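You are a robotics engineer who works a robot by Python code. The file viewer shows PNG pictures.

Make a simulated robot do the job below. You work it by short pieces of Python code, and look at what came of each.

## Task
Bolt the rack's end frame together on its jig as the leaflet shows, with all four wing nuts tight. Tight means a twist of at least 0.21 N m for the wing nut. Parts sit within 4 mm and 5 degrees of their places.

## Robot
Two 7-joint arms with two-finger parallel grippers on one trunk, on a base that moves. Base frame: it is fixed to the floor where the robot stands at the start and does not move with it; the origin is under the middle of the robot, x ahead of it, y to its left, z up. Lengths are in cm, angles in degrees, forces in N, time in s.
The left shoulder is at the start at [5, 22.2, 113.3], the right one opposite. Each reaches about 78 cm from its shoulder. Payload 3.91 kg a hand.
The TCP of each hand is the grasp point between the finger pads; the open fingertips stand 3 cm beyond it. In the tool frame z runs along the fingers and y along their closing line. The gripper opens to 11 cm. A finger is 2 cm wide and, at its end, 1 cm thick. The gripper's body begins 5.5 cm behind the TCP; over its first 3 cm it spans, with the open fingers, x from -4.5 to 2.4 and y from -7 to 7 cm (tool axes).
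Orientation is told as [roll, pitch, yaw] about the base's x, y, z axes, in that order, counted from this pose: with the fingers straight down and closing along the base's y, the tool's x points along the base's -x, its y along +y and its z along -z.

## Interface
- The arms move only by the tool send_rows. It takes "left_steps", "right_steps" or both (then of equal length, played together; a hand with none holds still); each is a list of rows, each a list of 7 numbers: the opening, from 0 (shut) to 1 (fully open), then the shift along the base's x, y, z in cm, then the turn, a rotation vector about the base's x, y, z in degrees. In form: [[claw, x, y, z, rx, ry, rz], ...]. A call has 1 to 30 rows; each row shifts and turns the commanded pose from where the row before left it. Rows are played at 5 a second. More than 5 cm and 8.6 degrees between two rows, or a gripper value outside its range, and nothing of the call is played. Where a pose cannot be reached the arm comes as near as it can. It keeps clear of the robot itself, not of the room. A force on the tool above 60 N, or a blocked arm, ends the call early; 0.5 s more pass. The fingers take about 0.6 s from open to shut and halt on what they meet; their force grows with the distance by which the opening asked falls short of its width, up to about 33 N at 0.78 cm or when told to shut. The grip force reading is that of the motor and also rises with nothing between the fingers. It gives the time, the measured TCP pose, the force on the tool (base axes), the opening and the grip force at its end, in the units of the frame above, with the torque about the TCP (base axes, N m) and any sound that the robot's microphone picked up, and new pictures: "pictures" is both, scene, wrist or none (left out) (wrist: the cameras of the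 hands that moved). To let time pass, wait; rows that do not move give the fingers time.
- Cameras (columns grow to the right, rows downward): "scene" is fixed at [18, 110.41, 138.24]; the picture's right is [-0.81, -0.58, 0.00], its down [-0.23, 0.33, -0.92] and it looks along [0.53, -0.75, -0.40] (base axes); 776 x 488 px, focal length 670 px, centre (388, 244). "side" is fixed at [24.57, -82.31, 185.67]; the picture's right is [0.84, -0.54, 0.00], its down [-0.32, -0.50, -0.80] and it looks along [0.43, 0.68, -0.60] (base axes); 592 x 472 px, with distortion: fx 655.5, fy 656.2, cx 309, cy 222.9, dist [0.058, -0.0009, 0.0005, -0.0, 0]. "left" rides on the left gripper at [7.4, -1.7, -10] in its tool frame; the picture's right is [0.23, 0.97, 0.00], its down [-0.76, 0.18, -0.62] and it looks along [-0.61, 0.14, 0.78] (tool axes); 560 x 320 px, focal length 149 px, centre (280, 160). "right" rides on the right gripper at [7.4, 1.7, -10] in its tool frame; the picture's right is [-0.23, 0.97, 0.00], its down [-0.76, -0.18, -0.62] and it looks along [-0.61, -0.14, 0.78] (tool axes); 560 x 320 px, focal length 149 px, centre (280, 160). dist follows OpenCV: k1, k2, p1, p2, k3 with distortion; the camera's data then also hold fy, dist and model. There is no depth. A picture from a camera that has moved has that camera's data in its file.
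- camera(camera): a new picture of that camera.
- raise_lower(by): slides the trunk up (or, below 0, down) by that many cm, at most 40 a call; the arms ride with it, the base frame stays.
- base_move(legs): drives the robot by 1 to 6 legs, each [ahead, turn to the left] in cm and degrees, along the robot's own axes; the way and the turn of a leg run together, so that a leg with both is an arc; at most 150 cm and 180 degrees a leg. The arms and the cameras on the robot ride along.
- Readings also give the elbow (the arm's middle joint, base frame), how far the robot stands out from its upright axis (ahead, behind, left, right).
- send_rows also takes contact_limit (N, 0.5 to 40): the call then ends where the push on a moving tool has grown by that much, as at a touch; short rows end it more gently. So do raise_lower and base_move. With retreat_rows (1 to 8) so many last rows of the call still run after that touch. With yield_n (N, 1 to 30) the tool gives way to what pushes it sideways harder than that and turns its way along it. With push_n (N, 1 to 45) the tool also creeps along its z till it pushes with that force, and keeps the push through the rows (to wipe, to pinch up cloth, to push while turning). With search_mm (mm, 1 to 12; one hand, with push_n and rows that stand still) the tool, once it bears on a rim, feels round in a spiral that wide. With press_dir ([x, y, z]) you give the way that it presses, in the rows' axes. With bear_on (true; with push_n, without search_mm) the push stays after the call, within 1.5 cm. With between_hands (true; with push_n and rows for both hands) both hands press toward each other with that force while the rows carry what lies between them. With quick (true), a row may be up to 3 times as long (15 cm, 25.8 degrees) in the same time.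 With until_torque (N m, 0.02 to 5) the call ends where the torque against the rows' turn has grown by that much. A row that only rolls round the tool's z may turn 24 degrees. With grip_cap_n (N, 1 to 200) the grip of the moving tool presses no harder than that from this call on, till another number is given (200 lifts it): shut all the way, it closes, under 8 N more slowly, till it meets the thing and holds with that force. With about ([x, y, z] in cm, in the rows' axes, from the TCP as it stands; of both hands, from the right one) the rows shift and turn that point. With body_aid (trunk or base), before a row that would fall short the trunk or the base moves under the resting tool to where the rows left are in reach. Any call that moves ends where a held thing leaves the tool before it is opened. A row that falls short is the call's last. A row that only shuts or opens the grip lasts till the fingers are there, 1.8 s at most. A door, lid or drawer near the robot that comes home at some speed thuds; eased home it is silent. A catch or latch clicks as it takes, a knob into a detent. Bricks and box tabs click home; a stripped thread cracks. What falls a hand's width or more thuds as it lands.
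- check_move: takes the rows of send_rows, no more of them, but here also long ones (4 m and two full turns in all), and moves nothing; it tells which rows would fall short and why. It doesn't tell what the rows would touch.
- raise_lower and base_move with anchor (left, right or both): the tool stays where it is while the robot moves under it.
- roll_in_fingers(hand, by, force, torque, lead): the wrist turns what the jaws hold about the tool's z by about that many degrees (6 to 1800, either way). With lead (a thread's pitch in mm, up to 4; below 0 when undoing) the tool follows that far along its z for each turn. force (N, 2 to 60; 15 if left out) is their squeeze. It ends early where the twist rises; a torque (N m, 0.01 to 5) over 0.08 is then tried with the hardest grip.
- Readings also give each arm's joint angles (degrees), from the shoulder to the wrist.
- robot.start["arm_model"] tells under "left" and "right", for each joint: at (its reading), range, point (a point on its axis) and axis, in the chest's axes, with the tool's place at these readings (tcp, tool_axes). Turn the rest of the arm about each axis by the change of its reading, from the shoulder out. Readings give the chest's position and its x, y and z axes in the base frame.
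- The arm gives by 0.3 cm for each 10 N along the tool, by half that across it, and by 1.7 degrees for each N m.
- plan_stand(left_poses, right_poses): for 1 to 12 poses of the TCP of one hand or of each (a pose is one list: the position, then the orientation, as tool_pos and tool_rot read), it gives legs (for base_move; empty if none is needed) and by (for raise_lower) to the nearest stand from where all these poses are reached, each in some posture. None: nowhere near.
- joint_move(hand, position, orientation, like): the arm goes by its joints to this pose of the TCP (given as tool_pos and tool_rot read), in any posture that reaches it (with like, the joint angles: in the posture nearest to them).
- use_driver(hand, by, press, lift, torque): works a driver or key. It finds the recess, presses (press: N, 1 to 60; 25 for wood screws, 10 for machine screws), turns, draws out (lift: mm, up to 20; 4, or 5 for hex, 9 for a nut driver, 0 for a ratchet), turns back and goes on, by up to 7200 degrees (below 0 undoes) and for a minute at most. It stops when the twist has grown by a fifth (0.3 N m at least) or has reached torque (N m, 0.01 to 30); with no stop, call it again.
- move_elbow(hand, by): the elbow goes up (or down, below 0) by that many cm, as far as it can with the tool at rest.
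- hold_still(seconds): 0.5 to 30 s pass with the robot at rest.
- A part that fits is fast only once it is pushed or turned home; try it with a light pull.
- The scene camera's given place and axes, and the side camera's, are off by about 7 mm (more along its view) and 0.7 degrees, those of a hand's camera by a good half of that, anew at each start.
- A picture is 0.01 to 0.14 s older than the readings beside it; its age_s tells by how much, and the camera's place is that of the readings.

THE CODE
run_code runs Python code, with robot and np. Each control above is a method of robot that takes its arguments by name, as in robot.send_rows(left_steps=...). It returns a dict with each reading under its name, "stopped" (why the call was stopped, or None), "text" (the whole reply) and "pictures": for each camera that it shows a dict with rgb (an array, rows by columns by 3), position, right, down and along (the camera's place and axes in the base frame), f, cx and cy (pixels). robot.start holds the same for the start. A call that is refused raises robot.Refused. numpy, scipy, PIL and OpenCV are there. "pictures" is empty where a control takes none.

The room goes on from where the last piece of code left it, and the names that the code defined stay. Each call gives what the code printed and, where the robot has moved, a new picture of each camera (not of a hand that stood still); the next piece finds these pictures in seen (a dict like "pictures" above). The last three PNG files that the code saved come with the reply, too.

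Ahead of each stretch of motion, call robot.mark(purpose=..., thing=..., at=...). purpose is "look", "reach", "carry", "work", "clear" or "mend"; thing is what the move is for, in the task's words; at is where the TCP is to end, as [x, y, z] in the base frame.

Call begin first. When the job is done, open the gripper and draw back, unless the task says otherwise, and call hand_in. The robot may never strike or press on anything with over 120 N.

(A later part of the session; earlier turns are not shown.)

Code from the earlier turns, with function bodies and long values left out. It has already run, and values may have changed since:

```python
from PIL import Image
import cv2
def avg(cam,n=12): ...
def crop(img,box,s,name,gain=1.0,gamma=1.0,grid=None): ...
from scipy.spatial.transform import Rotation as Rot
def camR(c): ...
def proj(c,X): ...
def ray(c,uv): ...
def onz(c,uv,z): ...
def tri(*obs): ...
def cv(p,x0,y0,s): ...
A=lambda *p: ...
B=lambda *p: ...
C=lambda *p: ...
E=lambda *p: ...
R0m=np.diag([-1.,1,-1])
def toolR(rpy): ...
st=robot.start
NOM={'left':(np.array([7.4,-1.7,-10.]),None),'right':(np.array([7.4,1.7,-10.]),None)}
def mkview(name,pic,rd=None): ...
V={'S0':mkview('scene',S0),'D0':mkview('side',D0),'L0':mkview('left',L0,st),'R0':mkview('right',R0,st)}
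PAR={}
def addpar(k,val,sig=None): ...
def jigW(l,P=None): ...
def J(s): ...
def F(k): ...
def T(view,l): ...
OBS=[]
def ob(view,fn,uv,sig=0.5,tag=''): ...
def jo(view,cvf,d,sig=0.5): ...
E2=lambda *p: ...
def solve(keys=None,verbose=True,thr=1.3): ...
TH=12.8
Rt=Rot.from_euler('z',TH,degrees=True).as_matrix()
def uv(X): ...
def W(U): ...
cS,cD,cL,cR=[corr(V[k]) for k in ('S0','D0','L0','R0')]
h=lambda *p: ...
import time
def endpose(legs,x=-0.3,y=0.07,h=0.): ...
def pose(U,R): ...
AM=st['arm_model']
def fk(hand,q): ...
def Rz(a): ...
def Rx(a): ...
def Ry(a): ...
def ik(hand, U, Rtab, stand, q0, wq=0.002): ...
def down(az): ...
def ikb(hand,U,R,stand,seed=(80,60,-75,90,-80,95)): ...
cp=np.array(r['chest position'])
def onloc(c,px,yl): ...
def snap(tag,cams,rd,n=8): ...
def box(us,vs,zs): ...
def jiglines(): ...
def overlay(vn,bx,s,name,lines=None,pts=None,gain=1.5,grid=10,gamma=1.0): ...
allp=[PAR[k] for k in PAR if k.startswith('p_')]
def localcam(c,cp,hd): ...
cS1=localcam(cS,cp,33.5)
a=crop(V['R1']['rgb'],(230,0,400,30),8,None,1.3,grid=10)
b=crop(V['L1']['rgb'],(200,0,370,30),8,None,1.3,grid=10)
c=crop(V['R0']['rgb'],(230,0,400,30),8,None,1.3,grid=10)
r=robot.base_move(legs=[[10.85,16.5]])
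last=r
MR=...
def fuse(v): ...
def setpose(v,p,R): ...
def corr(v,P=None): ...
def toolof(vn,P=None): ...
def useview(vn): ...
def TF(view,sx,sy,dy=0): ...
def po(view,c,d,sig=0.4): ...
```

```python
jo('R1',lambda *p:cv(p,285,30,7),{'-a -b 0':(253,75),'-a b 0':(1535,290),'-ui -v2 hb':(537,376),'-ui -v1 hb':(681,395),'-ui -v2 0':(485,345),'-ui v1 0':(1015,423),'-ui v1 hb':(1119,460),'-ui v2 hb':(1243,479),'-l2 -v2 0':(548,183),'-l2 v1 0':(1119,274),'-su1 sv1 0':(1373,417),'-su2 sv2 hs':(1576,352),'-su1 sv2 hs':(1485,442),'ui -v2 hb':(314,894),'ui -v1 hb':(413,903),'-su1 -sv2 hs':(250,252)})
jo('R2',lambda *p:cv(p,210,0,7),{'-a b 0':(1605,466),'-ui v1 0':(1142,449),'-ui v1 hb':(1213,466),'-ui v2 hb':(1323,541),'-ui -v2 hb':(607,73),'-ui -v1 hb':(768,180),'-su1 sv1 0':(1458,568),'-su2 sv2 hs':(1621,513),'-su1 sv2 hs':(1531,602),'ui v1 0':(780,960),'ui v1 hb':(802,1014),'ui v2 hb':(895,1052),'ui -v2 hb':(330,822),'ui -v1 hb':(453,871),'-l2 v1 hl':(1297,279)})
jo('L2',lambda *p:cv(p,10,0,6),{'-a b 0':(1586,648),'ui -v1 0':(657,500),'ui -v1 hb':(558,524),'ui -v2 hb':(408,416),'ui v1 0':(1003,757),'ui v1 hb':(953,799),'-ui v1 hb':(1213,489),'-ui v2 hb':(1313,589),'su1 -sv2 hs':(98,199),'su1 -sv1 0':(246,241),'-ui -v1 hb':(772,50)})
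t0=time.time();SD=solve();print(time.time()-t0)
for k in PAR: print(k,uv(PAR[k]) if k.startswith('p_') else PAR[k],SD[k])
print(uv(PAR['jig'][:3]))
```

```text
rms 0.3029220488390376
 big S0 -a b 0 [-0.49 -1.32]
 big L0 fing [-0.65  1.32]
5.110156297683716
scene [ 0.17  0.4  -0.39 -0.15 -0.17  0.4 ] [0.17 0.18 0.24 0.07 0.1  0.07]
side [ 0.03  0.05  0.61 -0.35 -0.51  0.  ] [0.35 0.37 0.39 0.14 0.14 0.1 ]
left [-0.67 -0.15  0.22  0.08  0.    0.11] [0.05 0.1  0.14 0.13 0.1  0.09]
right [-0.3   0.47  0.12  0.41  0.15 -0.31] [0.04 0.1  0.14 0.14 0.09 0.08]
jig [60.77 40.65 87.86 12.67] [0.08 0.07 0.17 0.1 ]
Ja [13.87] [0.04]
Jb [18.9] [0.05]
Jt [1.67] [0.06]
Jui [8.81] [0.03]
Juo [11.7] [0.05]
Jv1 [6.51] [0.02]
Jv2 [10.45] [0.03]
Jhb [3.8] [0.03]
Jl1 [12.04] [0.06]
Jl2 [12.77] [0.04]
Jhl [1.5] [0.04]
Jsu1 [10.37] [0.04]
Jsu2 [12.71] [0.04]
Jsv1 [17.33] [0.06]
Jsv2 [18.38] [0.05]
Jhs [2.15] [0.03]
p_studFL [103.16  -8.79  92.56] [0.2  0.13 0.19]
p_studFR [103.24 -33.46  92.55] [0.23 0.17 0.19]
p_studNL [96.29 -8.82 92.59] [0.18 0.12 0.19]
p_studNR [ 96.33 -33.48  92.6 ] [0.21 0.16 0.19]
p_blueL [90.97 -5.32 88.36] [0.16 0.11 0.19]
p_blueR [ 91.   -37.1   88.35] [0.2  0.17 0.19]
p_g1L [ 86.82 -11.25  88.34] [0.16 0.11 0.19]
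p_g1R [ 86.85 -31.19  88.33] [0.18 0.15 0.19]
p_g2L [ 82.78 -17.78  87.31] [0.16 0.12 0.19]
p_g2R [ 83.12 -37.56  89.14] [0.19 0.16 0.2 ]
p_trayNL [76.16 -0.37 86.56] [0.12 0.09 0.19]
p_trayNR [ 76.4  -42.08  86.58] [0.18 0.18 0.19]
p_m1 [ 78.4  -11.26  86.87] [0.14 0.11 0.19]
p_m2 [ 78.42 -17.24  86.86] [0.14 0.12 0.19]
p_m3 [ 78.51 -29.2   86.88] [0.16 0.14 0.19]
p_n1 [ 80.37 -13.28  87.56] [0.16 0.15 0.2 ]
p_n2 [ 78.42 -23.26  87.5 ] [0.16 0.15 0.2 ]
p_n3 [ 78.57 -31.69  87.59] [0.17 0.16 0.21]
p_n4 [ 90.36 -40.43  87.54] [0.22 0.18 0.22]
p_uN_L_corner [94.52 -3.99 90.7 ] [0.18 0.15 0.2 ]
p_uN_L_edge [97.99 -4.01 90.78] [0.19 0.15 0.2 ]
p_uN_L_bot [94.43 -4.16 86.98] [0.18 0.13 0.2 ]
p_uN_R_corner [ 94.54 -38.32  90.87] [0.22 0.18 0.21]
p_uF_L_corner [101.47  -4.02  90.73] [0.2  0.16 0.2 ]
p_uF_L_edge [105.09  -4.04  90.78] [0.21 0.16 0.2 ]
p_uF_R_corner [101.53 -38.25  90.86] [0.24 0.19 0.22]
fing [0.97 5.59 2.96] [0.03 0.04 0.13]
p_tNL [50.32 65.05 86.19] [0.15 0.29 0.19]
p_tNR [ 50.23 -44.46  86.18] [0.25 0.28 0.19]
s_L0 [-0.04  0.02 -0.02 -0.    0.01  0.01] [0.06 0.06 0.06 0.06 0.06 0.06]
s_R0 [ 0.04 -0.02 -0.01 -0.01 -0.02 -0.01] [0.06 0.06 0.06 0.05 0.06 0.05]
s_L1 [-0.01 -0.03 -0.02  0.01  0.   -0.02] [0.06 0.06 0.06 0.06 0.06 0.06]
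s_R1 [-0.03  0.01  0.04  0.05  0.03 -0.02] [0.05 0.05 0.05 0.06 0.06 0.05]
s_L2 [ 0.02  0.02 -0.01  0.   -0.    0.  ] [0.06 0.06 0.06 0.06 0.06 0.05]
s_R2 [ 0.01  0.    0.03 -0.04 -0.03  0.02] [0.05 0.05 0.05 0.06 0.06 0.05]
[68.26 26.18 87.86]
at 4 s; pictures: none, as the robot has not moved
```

```python
from scipy.spatial.transform import Slerp
from scipy.interpolate import CubicSpline, PchipInterpolator
CH=np.r_[uv([28.72,13.4,113.28]),50.3-TH]
def meas(rd,hand='right'):
    return uv(rd[hand+'_tool_pos']), Rt.T@toolR(rd[hand+'_tool_rot'])
def fkT(rd,hand='right'):
    p,R,pp,_=fk(hand,rd[hand+'_joint angles']); Rc=Rz(CH[3]); dz=-(rd['trunk travel left (down, up)'][1]-10.7)
    o=CH[:3]+[0,0,dz]; return Rc@p+o,Rc@R,pp@Rc.T+o
CMD={}
for h_,vn in (('left','L2'),('right','R2')):
    p,R=toolof(vn); CMD[h_]=[uv(p),Rt.T@R,1.0]; print(h_,CMD[h_][0],fkT(last,h_)[0],Rot.from_matrix(CMD[h_][1]@R0m).as_euler('xyz',degrees=True),Rot.from_matrix(fkT(last,h_)[1]@R0m).as_euler('xyz',degrees=True))
def path(hand,wps,vmax=4.2,wmax=7.6,n=None,start=None,ease=0.25):
    # wps: list of (U,R,claw); returns the poses of the rows along one smooth curve
    s0=CMD[hand] if start is None else start
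    Ps=[np.array(s0[0],float)];Rs=[s0[1]];Cs=[s0[2]]
    for U,R,c in wps:
        Ps.append(np.array(Ps[-1] if U is None else U,float));Rs.append(Rs[-1] if R is None else R);Cs.append(Cs[-1] if c is None else c)
    Ps=np.array(Ps); RR=Rot.from_matrix(Rs)
    d=[max(np.linalg.norm(Ps[i+1]-Ps[i])/vmax,np.degrees((RR[i+1]*RR[i].inv()).magnitude())/wmax,1e-3) for i in range(len(wps))]
    s=np.r_[0,np.cumsum(d)]; fp=PchipInterpolator(s,Ps); sl=Slerp(s,RR)
    ss=np.linspace(0,s[-1],600); pp=fp(ss); rr=sl(np.clip(ss,0,s[-1]))
    cost=np.maximum(np.linalg.norm(np.diff(pp,axis=0),axis=1)/vmax,np.degrees((rr[1:]*rr[:-1].inv()).magnitude())/wmax)+1e-9
    cum=np.r_[0,np.cumsum(cost)]; L=cum[-1]
    if n is None: n=max(1,int(np.ceil(L+min(2.0,L*0.5))))
    ta=min(0.5,max(0,1-L/n),ease) if n>2 else 0
    tt=np.linspace(0,1,1001); vel=np.ones_like(tt) if ta<=0 else np.minimum(1,np.minimum(tt,1-tt)/ta+1e-6)
    pr=np.cumsum(vel); pr=(pr-pr[0])/(pr[-1]-pr[0])
    sk=np.interp(np.interp(np.arange(1,n+1)/n,tt,pr)*L,cum,ss); sk[-1]=s[-1]; sk=np.clip(sk,0,s[-1])
    return [(fp(x),sl(x).as_matrix(),float(np.interp(x,s,Cs))) for x in sk]
def torows(hand,poses,start=None):
    p,R,_=CMD[hand] if start is None else start; rows=[]
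    for q,Q,c in poses:
        rows.append([float(np.clip(c,0,1))]+[float(x) for x in W(q-p)]+[float(x) for x in W(Rot.from_matrix(Q@R.T).as_rotvec(degrees=True))]); p,R=q,Q
    return rows
def eul(R): return Rot.from_matrix(R@R0m).as_euler('xyz',degrees=True)
def report(r,hands=('right',)):
    for h_ in hands:
        p,R=meas(r,h_); f=fkT(r,h_)
        print(h_,'t',r['t'],'pos',p,'cmd',CMD[h_][0],'fk',f[0],'dR',Rot.from_matrix(R@CMD[h_][1].T).as_rotvec(degrees=True),'\n   F',uv(r[h_+'_wrist_force']),'M',uv(r[h_+'_moment']),'w',r[h_+'_grip_width'],'gf',r[h_+'_grip_force'],'q',r[h_+'_joint angles'],'elb',uv(r[h_+'_elbow']).round(0),'trunk',r['trunk travel left (down, up)'])
    if r['stopped']: print('STOPPED',r['stopped'])
    known=set(st.keys())
    for k in r:
        if k not in known: print('  ',k,':',r[k])
def play(right=None,left=None,quiet=False,**kw):
    global last
    n=len(right if right is not None else left)
    k=int(np.ceil(n/30)); m=int(np.ceil(n/k))
    for i in range(0,n,m):
        a={}
        if right is not None: a['right_steps']=torows('right',right[i:i+m])
        if left is not None: a['left_steps']=torows('left',left[i:i+m])
        r=robot.send_rows(**a,**kw); last=r
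        for h_,ps in (('right',right),('left',left)):
            if ps is not None:
                e=ps[i:i+m][-1]; CMD[h_]=[np.array(e[0]),e[1],e[2]]
                if r['stopped']: CMD[h_][0],CMD[h_][1]=meas(r,h_)
        if r['stopped']: break
    if not quiet: report(r,[h_ for h_,ps in (('right',right),('left',left)) if ps is not None])
    return r
def chk(right=None,left=None):
    a={}
    if right is not None: a['right_steps']=torows('right',right)
    if left is not None: a['left_steps']=torows('left',left)
    print(len(right or left),robot.check_move(**a)['text'])
def mark(purpose,thing,U): robot.mark(purpose=purpose,thing=thing,at=[round(float(x),1) for x in W(U)])
def virt(hand,U,R):
    v=dict(V['L2' if hand=='left' else 'R2']); v.pop('shift',None); setpose(v,W(U),Rt@R); return corr(v)
studs0=jigW([[-10,12.35,5.8],[10,12.35,5.8],[-10,-12.35,5.8],[10,-12.35,5.8]])
ims=[]
for U,R in [([41,46,106],down(217)),([42,44,104],Rz(217-180)@Rx(-20)@R0m),([42,43,104],Rz(200-180)@Ry(-15)@Rx(-20)@R0m),([42,43,103],Rz(170-180)@Ry(-25)@Rx(-10)@R0m)]:
    c=virt('left',U,R); q,e,pp=ik('left',U,R,CH,np.array(AM['left']['at'])); print(uv(c['position']),R[:,2],q.round(0),round(e,2),pp[3].round(0),pp[5].round(0))
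    im=np.clip(V['L2']['rgb']*1.3,0,255).astype(np.uint8).copy()
    for l in jiglines():
        a,b=proj(c,l); cv2.line(im,tuple(a.astype(int).tolist()),tuple(b.astype(int).tolist()),(0,255,255),1)
    for p in proj(c,studs0): cv2.circle(im,tuple(p.astype(int).tolist()),3,(255,0,0),-1)
    ims.append(im)
Image.fromarray(np.vstack([np.hstack(ims[:2]),np.hstack(ims[2:])])).save('a.png')
```

```text
left [ 49.62  42.57 113.9 ] [ 49.5   42.6  113.79] [-0.07 -0.12 37.51] [-0.06  0.   37.6 ]
right [ 69.79  18.05 111.72] [ 69.71  18.15 111.72] [-0.05  0.04 37.49] [ 0.05 -0.07 37.51]
[ 36.64  39.77 115.73] [ 0.  0. -1.] [  98.   67.  -72.  128.  -72.  108. -116.] 0.0 [ 16.  57. 116.] [ 41.  46. 125.]
[ 35.55  40.54 113.95] [ 0.21 -0.27 -0.94] [  92.   77.  -73.  129.  -65.   88. -125.] 0.0 [ 11.  55. 114.] [ 38.  49. 122.]
[ 32.64  40.78 111.74] [ 0.35 -0.24 -0.91] [  94.   82.  -74.  136.  -68.   79. -145.] 0.0 [  8.  54. 114.] [ 35.  48. 121.]
[ 31.28  44.26 109.  ] [ 0.38 -0.24 -0.89] [  35.   70.  -11.  137.  -77.   93. -171.] 0.01 [ 11.  54. 106.] [ 35.  48. 120.]
at 4 s; pictures: a.png
```

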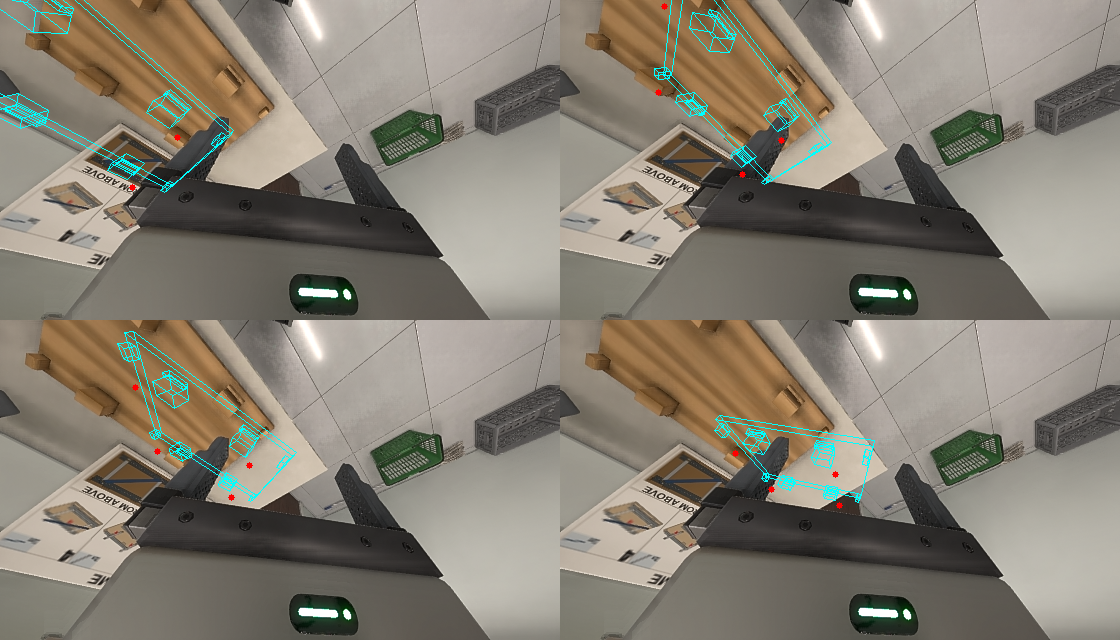

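```python
RN=down(90.1)
pr=path('right',[([89,-15,101.5],down(112),0.55),([96.25,-21.15,96.0],RN,0.47)])
pl=path('left',[([42,44,104],Rz(20)@Ry(-17)@Rx(-20)@R0m,1.0)],n=len(pr))
chk(pr,pl)
mark('reach','upright (near one on the tray)',[96.25,-21.15,96.0])
r=play(pr,pl)
snap('3',['left','right','scene','side'],r)
```

```text
19 every row is in reach
right t 8.2 pos [ 96.38 -21.01  95.99] cmd [ 96.25 -21.15  96.  ] fk [ 96.22 -21.12  95.94] dR [-0.1  0.2 -0.2] 
   F [ 0.58  0.28 -0.7 ] M [ 0.    0.   -0.02] w 5.18 gf 0.0 q [92.9, 88.4, -89.7, 72.4, -91.0, 93.3, -68.4] elb [ 69. -30. 113.] trunk [-37.5, 10.7]
left t 8.2 pos [ 42.03  43.88 104.01] cmd [ 42.  44. 104.] fk [ 41.94  43.93 104.01] dR [ 0.15  0.16 -0.14] 
   F [-0.71  0.47  0.4 ] M [-0.   -0.02  0.04] w 11.0 gf 0.1 q [91.9, 84.1, -72.7, 135.2, -68.9, 78.4, -148.0] elb [  8.  54. 114.] trunk [-37.5, 10.7]
   left joints allow a turn about the tool's z of : [20.0, -320.0]
   right joints allow a turn about the tool's z of : [240.0, -100.0]
at 8 s; pictures: scene, right, left, side
```

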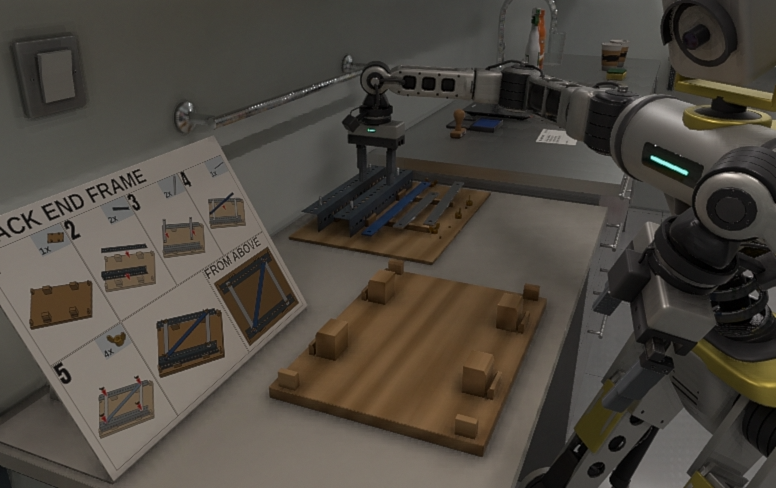

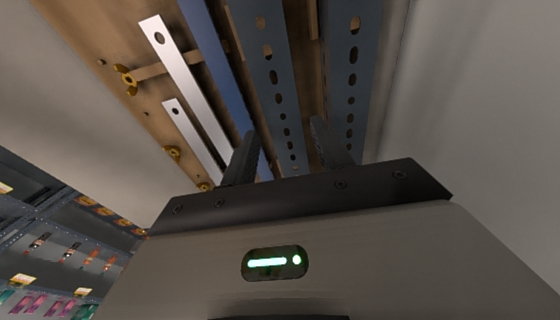

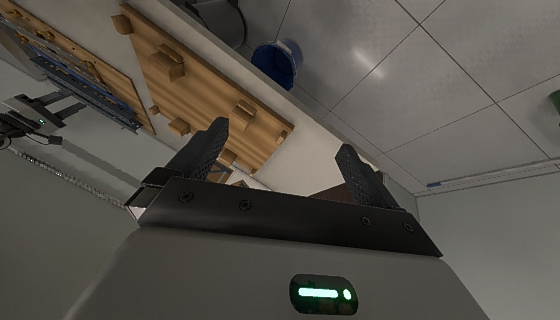

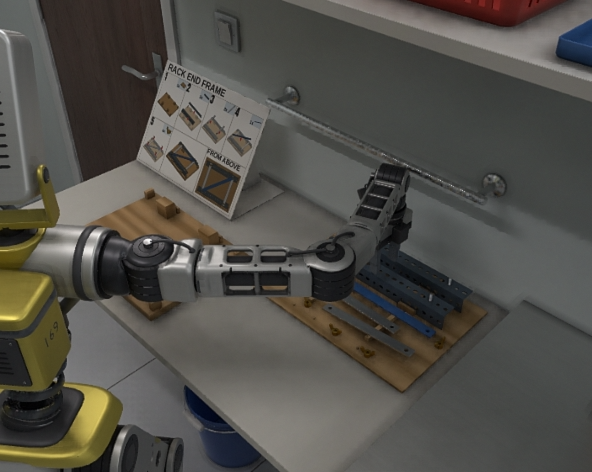

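```python
def refit(vn,rd):
    v=V[vn]; h_=v['name']; fuse(v); p,R,_=fkT(rd,h_)
    pp=0.75*W(p)+0.25*v['tp']; RR=Rot.from_matrix([Rt@R,v['tR']]).mean([0.65,0.35]).as_matrix(); setpose(v,pp,RR); v['w']=rd[h_+'_grip_width']; v['rd']={k:rd[k] for k in rd if k!='pictures'}
refit('R3',r); refit('L3',r)
def snap(tag,cams,rd,n=8):
    for c in cams:
        k=c[0].upper()+tag if c!='side' else 'D'+tag
        V[k]=mkview(c,avg(c,n),rd)
        if c in NOM: refit(k,rd)
def uplines(uc,vc,ztop,sgn=1,w=3.5,hh=3.95,L=17.15):
    a=uc-sgn*w/2;b=uc+sgn*w/2; out=[]
    for (u,z) in ((a,ztop),(b,ztop),(a,ztop-hh)): out.append([[u,vc-L,z],[u,vc+L,z]])
    for v in (vc-L,vc+L): out+=[[[a,v,ztop],[b,v,ztop]],[[a,v,ztop],[a,v,ztop-hh]]]
    for v in (vc-12.33,vc+12.33): out.append([[uc,v,ztop],[uc,v,ztop+1.8]])
    return np.array(out,float)
def sub(lines,n=6):
    o=[]
    for a,b in lines:
        t=np.linspace(0,1,n+1)[:,None]; q=a+(b-a)*t; o+=[[q[i],q[i+1]] for i in range(n)]
    return np.array(o)
allp=[PAR[k] for k in PAR if k.startswith('p_')]
UL=W(np.concatenate([uplines(96.27,-21.15,90.8),uplines(103.23,-21.13,90.8)]))
overlay('R3',(90,0,420,200),5,'a.png',UL,allp,gain=1.8)
crop(V['R3']['rgb'],(90,0,420,200),5,'b.png',1.8,grid=10)
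crop(V['S3']['rgb'],(290,40,500,250),6,'c.png',1.8,grid=10)
```

```text
at 8 s; pictures: a.png, b.png, c.png
```

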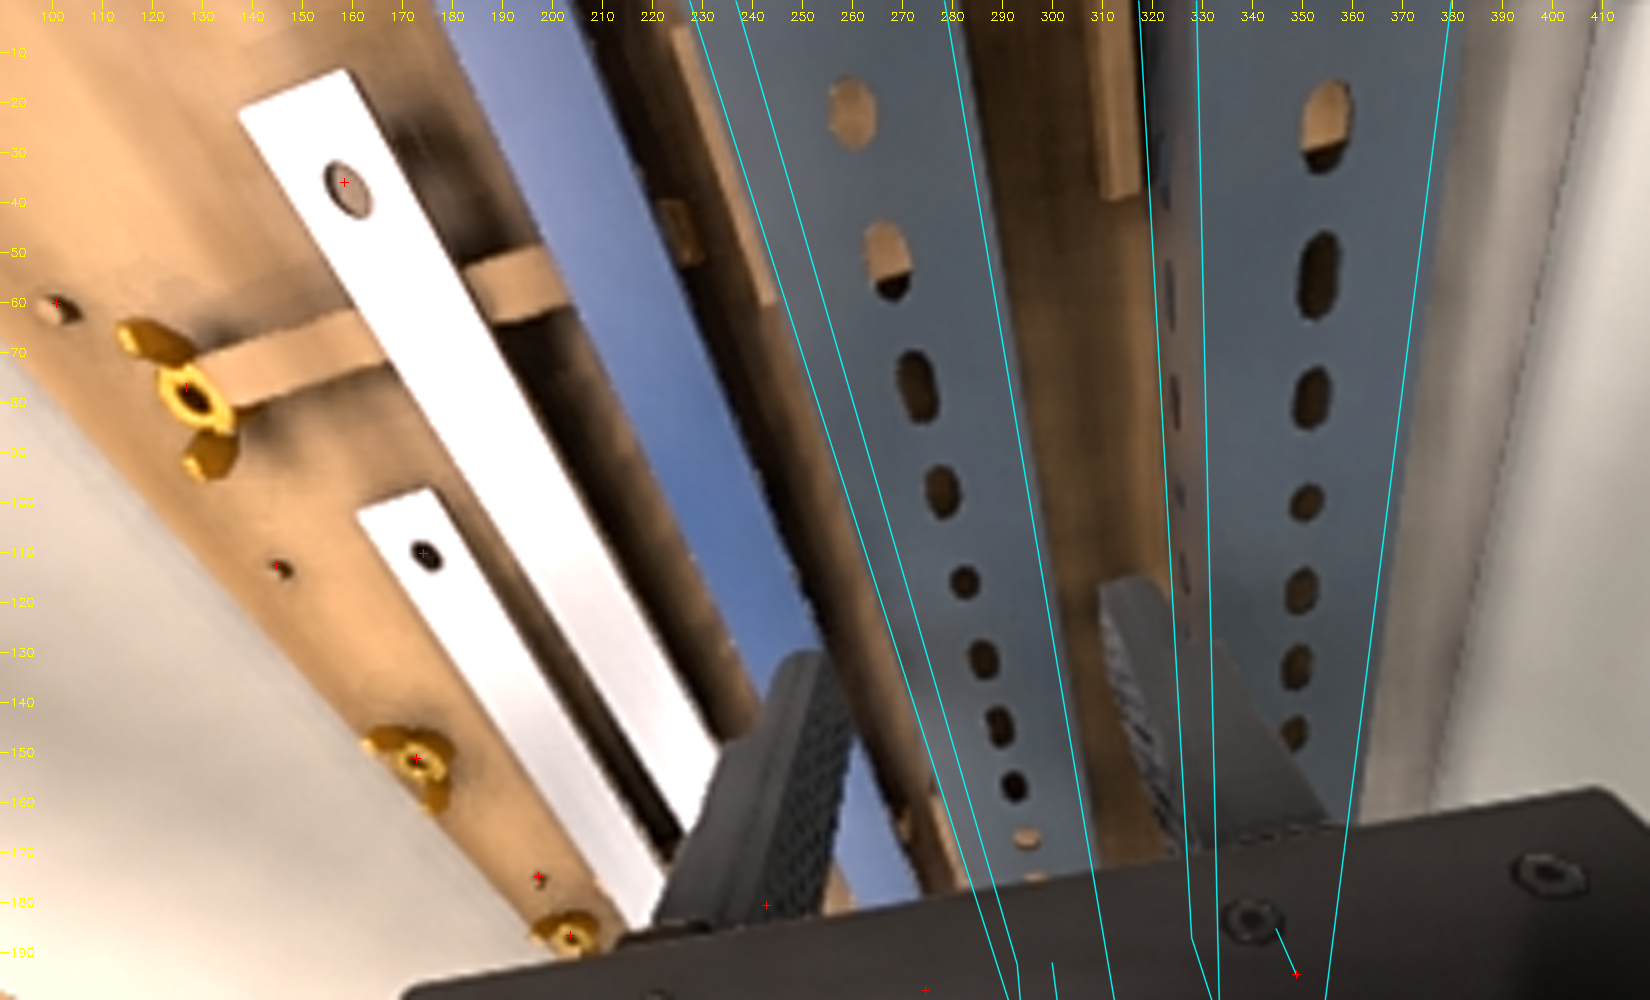

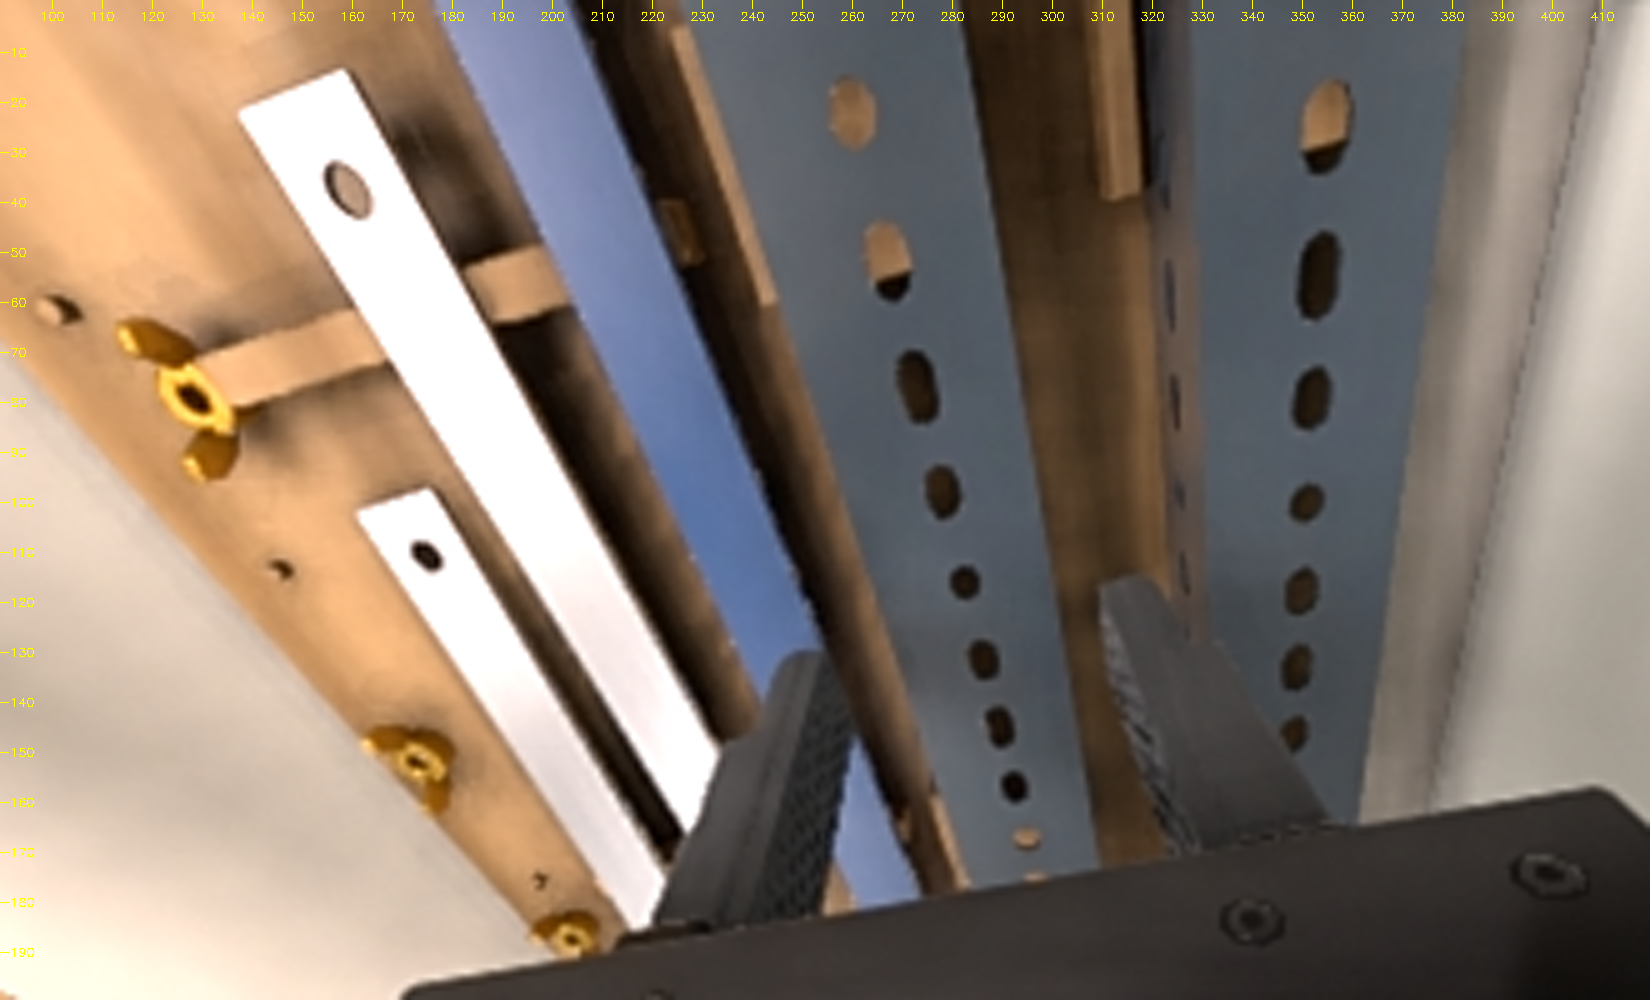

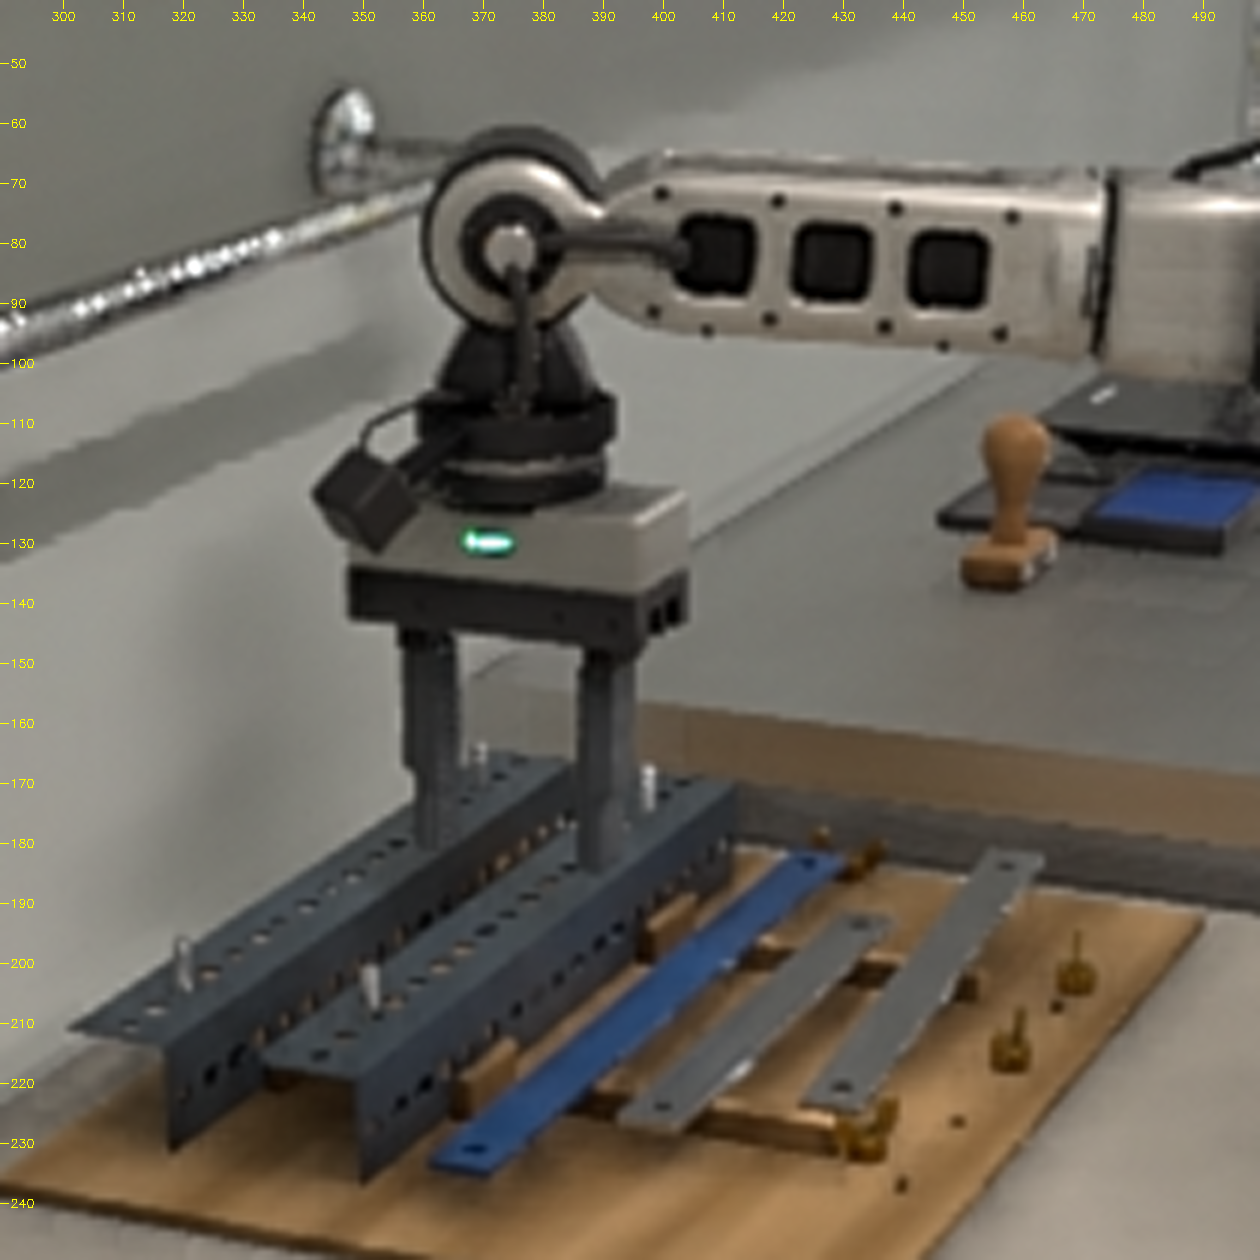

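```python
from scipy.ndimage import map_coordinates, gaussian_filter1d
def edgepts(img,a,b,n=20,half=4,sign=0,ch=None):
    # subpixel edge points near the picture segment a-b
    a=np.array(a,float);b=np.array(b,float); t=(b-a)/np.linalg.norm(b-a); nn=np.array([-t[1],t[0]]); out=[]
    s=np.arange(-half,half+.01,.1)
    for f in np.linspace(0,1,n):
        c=a+(b-a)*f; prof=0
        for o in (-1,0,1):
            q=c+t*o+s[:,None]*nn
            prof=prof+np.stack([map_coordinates(img[...,k],[q[:,1],q[:,0]],order=1,mode='nearest') for k in range(3)],1)
        g=gaussian_filter1d(prof,5,axis=0,order=1)
        m=np.linalg.norm(g,axis=1) if ch is None else g@np.array(ch,float)
        i=np.argmax(m[3:-3])+3; w=np.clip(m-0.6*m[i],0,None)*(np.abs(s-s[i])<1.2)
        out.append(c+nn*(w@s/w.sum()) if w.sum()>0 else c+nn*s[i])
    return np.array(out)
useview('R3')
po('R3',(90,0,5),dict(g1L=(348,189),g2L=(427,556),m1=(55,310),m2=(281,568),m3=(541,880)),0.5)
po('R3',(90,0,5),dict(n1=(194,398),n2=(418,762),n3=(572,938)),0.6)
SD=solve(); print(PAR['right'],PAR['s_R3'],uv(PAR['jig'][:3]),PAR['jig'][3])
for k in PAR:
    if k.startswith('p_'): print(k,uv(PAR[k]))
c=corr(V['R3']); G=lambda *p:cv(p,90,0,5)
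for nm,a,b in [('N corner',(693,20),(925,760)),('N edge',(966,20),(1094,840)),('F edge',(1466,20),(1362,790)),('F corner',(1192,20),(1208,600))]:
    e=edgepts(c['rgb'],G(*a),G(*b),8,3); print(nm,np.array([uv(onz(c,p,90.75))[:2] for p in e]).T)
for p in [(853,113),(942,491),(964,582),(1014,786),(1027,838),(1306,503),(1300,590)]: print(uv(onz(c,G(*p),90.75)))
```

```text
rms 0.3001034131966263
 big S0 -a b 0 [-0.48 -1.34]
 big L0 fing [-0.62  1.34]
[-0.3   0.47  0.09  0.42  0.19 -0.34] [-0.01  0.02 -0.02  0.   -0.01 -0.01] [68.27 26.16 87.87] 12.633068449406291
p_studFL [103.16  -8.86  92.58]
p_studFR [103.23 -33.55  92.56]
p_studNL [96.29 -8.88 92.6 ]
p_studNR [ 96.32 -33.57  92.61]
p_blueL [90.97 -5.37 88.37]
p_blueR [ 90.99 -37.19  88.37]
p_g1L [ 86.82 -11.3   88.35]
p_g1R [ 86.84 -31.27  88.34]
p_g2L [ 82.78 -17.85  87.3 ]
p_g2R [ 83.11 -37.64  89.16]
p_trayNL [76.16 -0.41 86.57]
p_trayNR [ 76.38 -42.16  86.59]
p_m1 [ 78.36 -11.28  86.92]
p_m2 [ 78.42 -17.3   86.85]
p_m3 [ 78.5  -29.29  86.91]
p_n1 [ 80.37 -13.41  87.57]
p_n2 [ 78.4  -23.33  87.53]
p_n3 [ 78.55 -31.78  87.61]
p_n4 [ 90.34 -40.52  87.56]
p_uN_L_corner [94.52 -4.05 90.72]
p_uN_L_edge [97.99 -4.08 90.8 ]
p_uN_L_bot [94.44 -4.21 86.99]
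p_uN_R_corner [ 94.53 -38.41  90.89]
p_uF_L_corner [101.48  -4.09  90.75]
p_uF_L_edge [105.1  -4.1  90.8]
p_uF_R_corner [101.52 -38.34  90.88]
p_tNL [50.33 65.06 86.19]
p_tNR [ 50.2  -44.51  86.19]
N corner [[ 94.38  94.39  94.38  94.36  94.41  94.41  94.43  94.26]
 [-11.23 -12.39 -13.71 -15.23 -17.01 -19.11 -21.62 -24.72]]
N edge [[ 98.21  98.22  98.23  98.22  98.22  98.24  98.23  98.24]
 [-12.15 -13.44 -14.94 -16.7  -18.8  -21.35 -24.49 -28.48]]
F edge [[105.27 105.24 105.27 105.25 105.24 105.26 105.29 105.29]
 [-13.86 -15.06 -16.46 -18.06 -19.95 -22.22 -24.98 -28.38]]
F corner [[101.4  101.41 101.42 101.45 101.42 101.46 101.43 101.48]
 [-12.92 -13.81 -14.81 -15.92 -17.16 -18.57 -20.15 -22.  ]]
[ 96.4  -12.71  90.75]
[ 96.36 -18.4   90.75]
[ 96.37 -20.34  90.75]
[ 96.39 -26.08  90.75]
[ 96.4  -27.97  90.75]
[103.41 -20.35  90.75]
[103.39 -22.23  90.75]
at 8 s; pictures: none, as the robot has not moved
```

```python
G1=np.array([96.31,-21.26,91.7])
mark('reach','upright (near one on the tray)',G1)
r=play(path('right',[(G1,RN,0.47)],vmax=1.6))
r=play([(G1,RN,0.25),(G1,RN,0.0),(G1,RN,0.0)])
snap('4',['right','scene'],r,4)
```

```text
right t 9.7 pos [ 96.42 -21.24  91.76] cmd [ 96.31 -21.26  91.7 ] fk [ 96.28 -21.3   91.57] dR [-0.2  0.2 -0. ] 
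   F [ 0.27 -0.16  0.2 ] M [ 0.    0.01 -0.02] w 5.18 gf 0.1 q [87.7, 88.3, -92.8, 72.0, -88.7, 85.3, -68.9] elb [ 69. -30. 113.] trunk [-37.5, 10.8]
   right joints allow a turn about the tool's z of : [240.0, -100.0]
right t 10.6 pos [ 96.4  -21.25  91.74] cmd [ 96.31 -21.26  91.7 ] fk [ 96.22 -21.23  91.57] dR [-0.2  0.3 -0. ] 
   F [-0.32  0.38 -0.4 ] M [-0.01  0.01 -0.02] w 3.76 gf 32.8 q [87.7, 88.3, -92.8, 72.1, -88.6, 85.4, -68.9] elb [ 69. -30. 113.] trunk [-37.5, 10.8]
   left_mean force : [0.04, 0.42, 0.17]
   right_mean force : [-0.36, -0.06, 0.33]
   right joints allow a turn about the tool's z of : [240.0, -100.0]
at 11 s; pictures: scene, right, side
```

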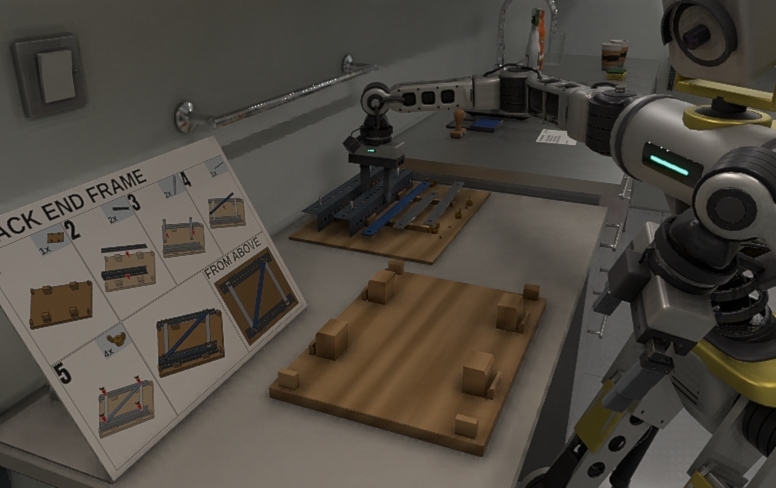

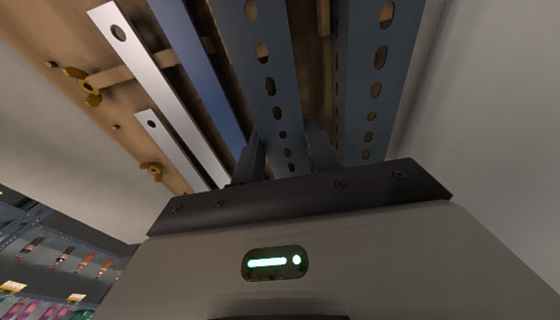

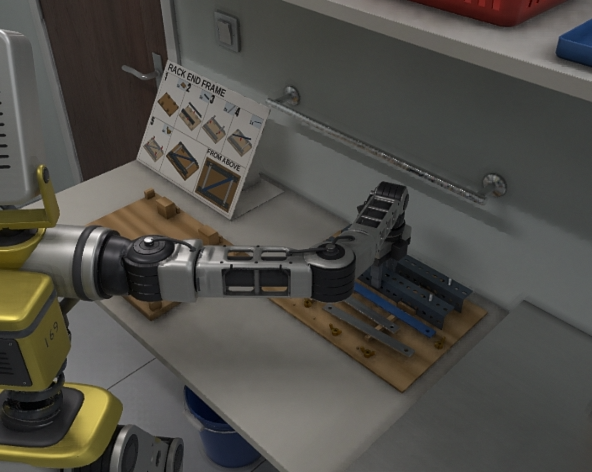

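```python
def fkT(rd,hand='right'):
    p,R,pp,_=fk(hand,rd[hand+'_joint angles']); Rc=Rz(CH[3]); dz=-(rd['trunk travel left (down, up)'][1]-10.73)
    if abs(dz)<0.12: dz=0
    o=CH[:3]+[0,0,dz]; return Rc@p+o,Rc@R,pp@Rc.T+o
refit('R4',last)
JY=PAR['jig'][3]-TH
PN=uv(jigW([-10.03,0,0])); print(PN,JY)
RJ=down(90+JY)
pr=path('right',[([96.31,-21.26,94.2],RN,0),([91,-19.5,99],RN,0),([68,13,100.5],RJ,0),([PN[0],PN[1],97.4],RJ,0)],vmax=3.6,n=24)
print(np.array([p[0] for p in pr]).T)
chk(pr)
mark('carry','upright (to the near slot of the jig)',[PN[0],PN[1],92.8])
r=play(pr)
snap('5',['right','scene','left','side'],r)
```

```text
[58.24 26.18 87.87] -0.16693155059370923
[[ 96.31  96.31  96.22  94.92  92.54  89.46  86.74  84.39  82.28  80.33  78.49  76.7   74.94  73.15  71.32  69.39  67.32  65.2   63.12  61.36  59.99  59.02
   58.43  58.24]
 [-21.26 -21.26 -21.24 -20.88 -20.12 -18.59 -16.26 -13.55 -10.64  -7.61  -4.52  -1.4    1.74   4.86   7.96  11.    13.94  16.83  19.65  22.02  23.85  25.15
   25.93  26.18]
 [ 92.05  93.07  94.76  96.68  98.43  99.2   99.53  99.78  99.97 100.12 100.23 100.32 100.39 100.44 100.48 100.5  100.48 100.13  99.47  98.76  98.17  97.74
   97.48  97.4 ]]
24 every row is in reach
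right t 15.8 pos [58.23 26.31 97.42] cmd [58.24 26.18 97.4 ] fk [58.12 26.27 97.12] dR [-0.1  -0.1   0.07] 
   F [ 0.85  0.12 -3.6 ] M [ 0.01 -0.06  0.02] w 3.76 gf 32.9 q [94.9, 18.6, -89.2, 113.1, -84.8, 90.5, 42.1] elb [ 76.   4. 116.] trunk [-37.5, 10.8]
   right joints allow a turn about the tool's z of : [130.0, -210.0]
at 16 s; pictures: scene, right, side
```

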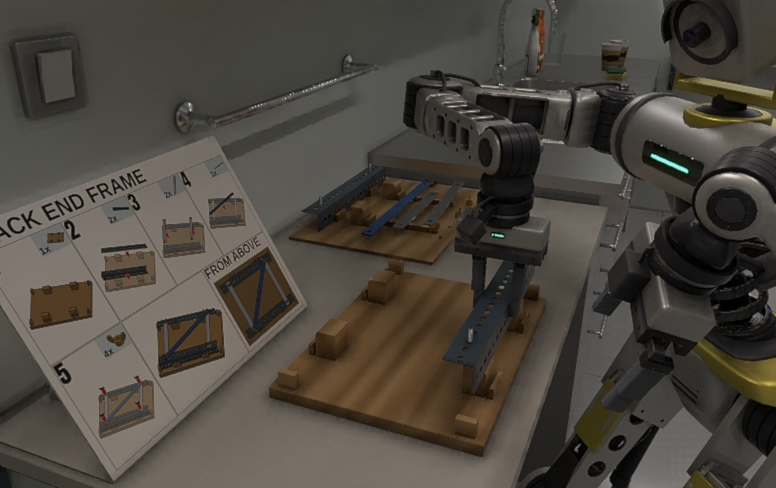

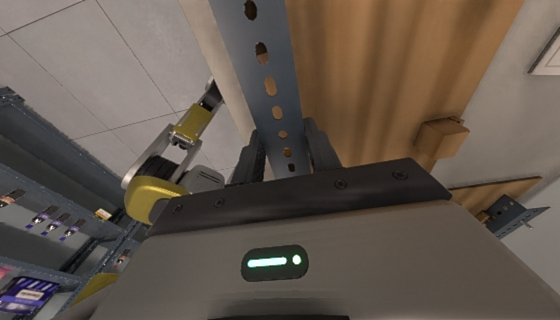

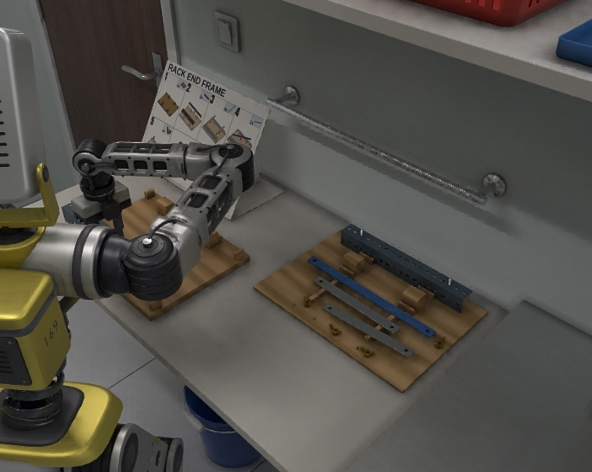

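```python
def uplines(uc,vc,ztop,sgn=1,w=3.8,hh=3.8,L=17.1,yaw=0):
    a=-sgn*w/2;b=sgn*w/2; out=[]
    for (u,z) in ((a,0),(b,0),(a,-hh)): out.append([[u,-L,z],[u,L,z]])
    for v in (-L,L): out+=[[[a,v,0],[b,v,0]],[[a,v,0],[a,v,-hh]]]
    for v in (-12.35,12.35): out.append([[0,v,0],[0,v,1.8]])
    return W(np.array(out,float)@Rz(yaw).T+[uc,vc,ztop])
print(uv(V['R5']['tp']),uv(V['R5']['raw'][1]-V['R5']['tR']@NOM['right'][0]),uv(r['chest position']))
UL=uplines(58.24,26.2,96.4,yaw=JY)
LL=np.concatenate([UL,jiglines()])
a=overlay('S5',(430,250,560,450),6,None,LL,gain=1.8); b=crop(V['S5']['rgb'],(430,250,560,450),6,None,1.8,grid=10)
Image.fromarray(np.hstack([a,b])).save('a.png')
a=overlay('L5',(80,0,310,170),6,'b.png',LL,gain=1.8); b=crop(V['L5']['rgb'],(80,0,310,170),6,'c.png',1.8,grid=10)
```

```text
[58.15 26.27 97.19] [58.28 26.23 97.38] [ 31.16   6.76 113.61]
at 16 s; pictures: a.png, b.png, c.png
```

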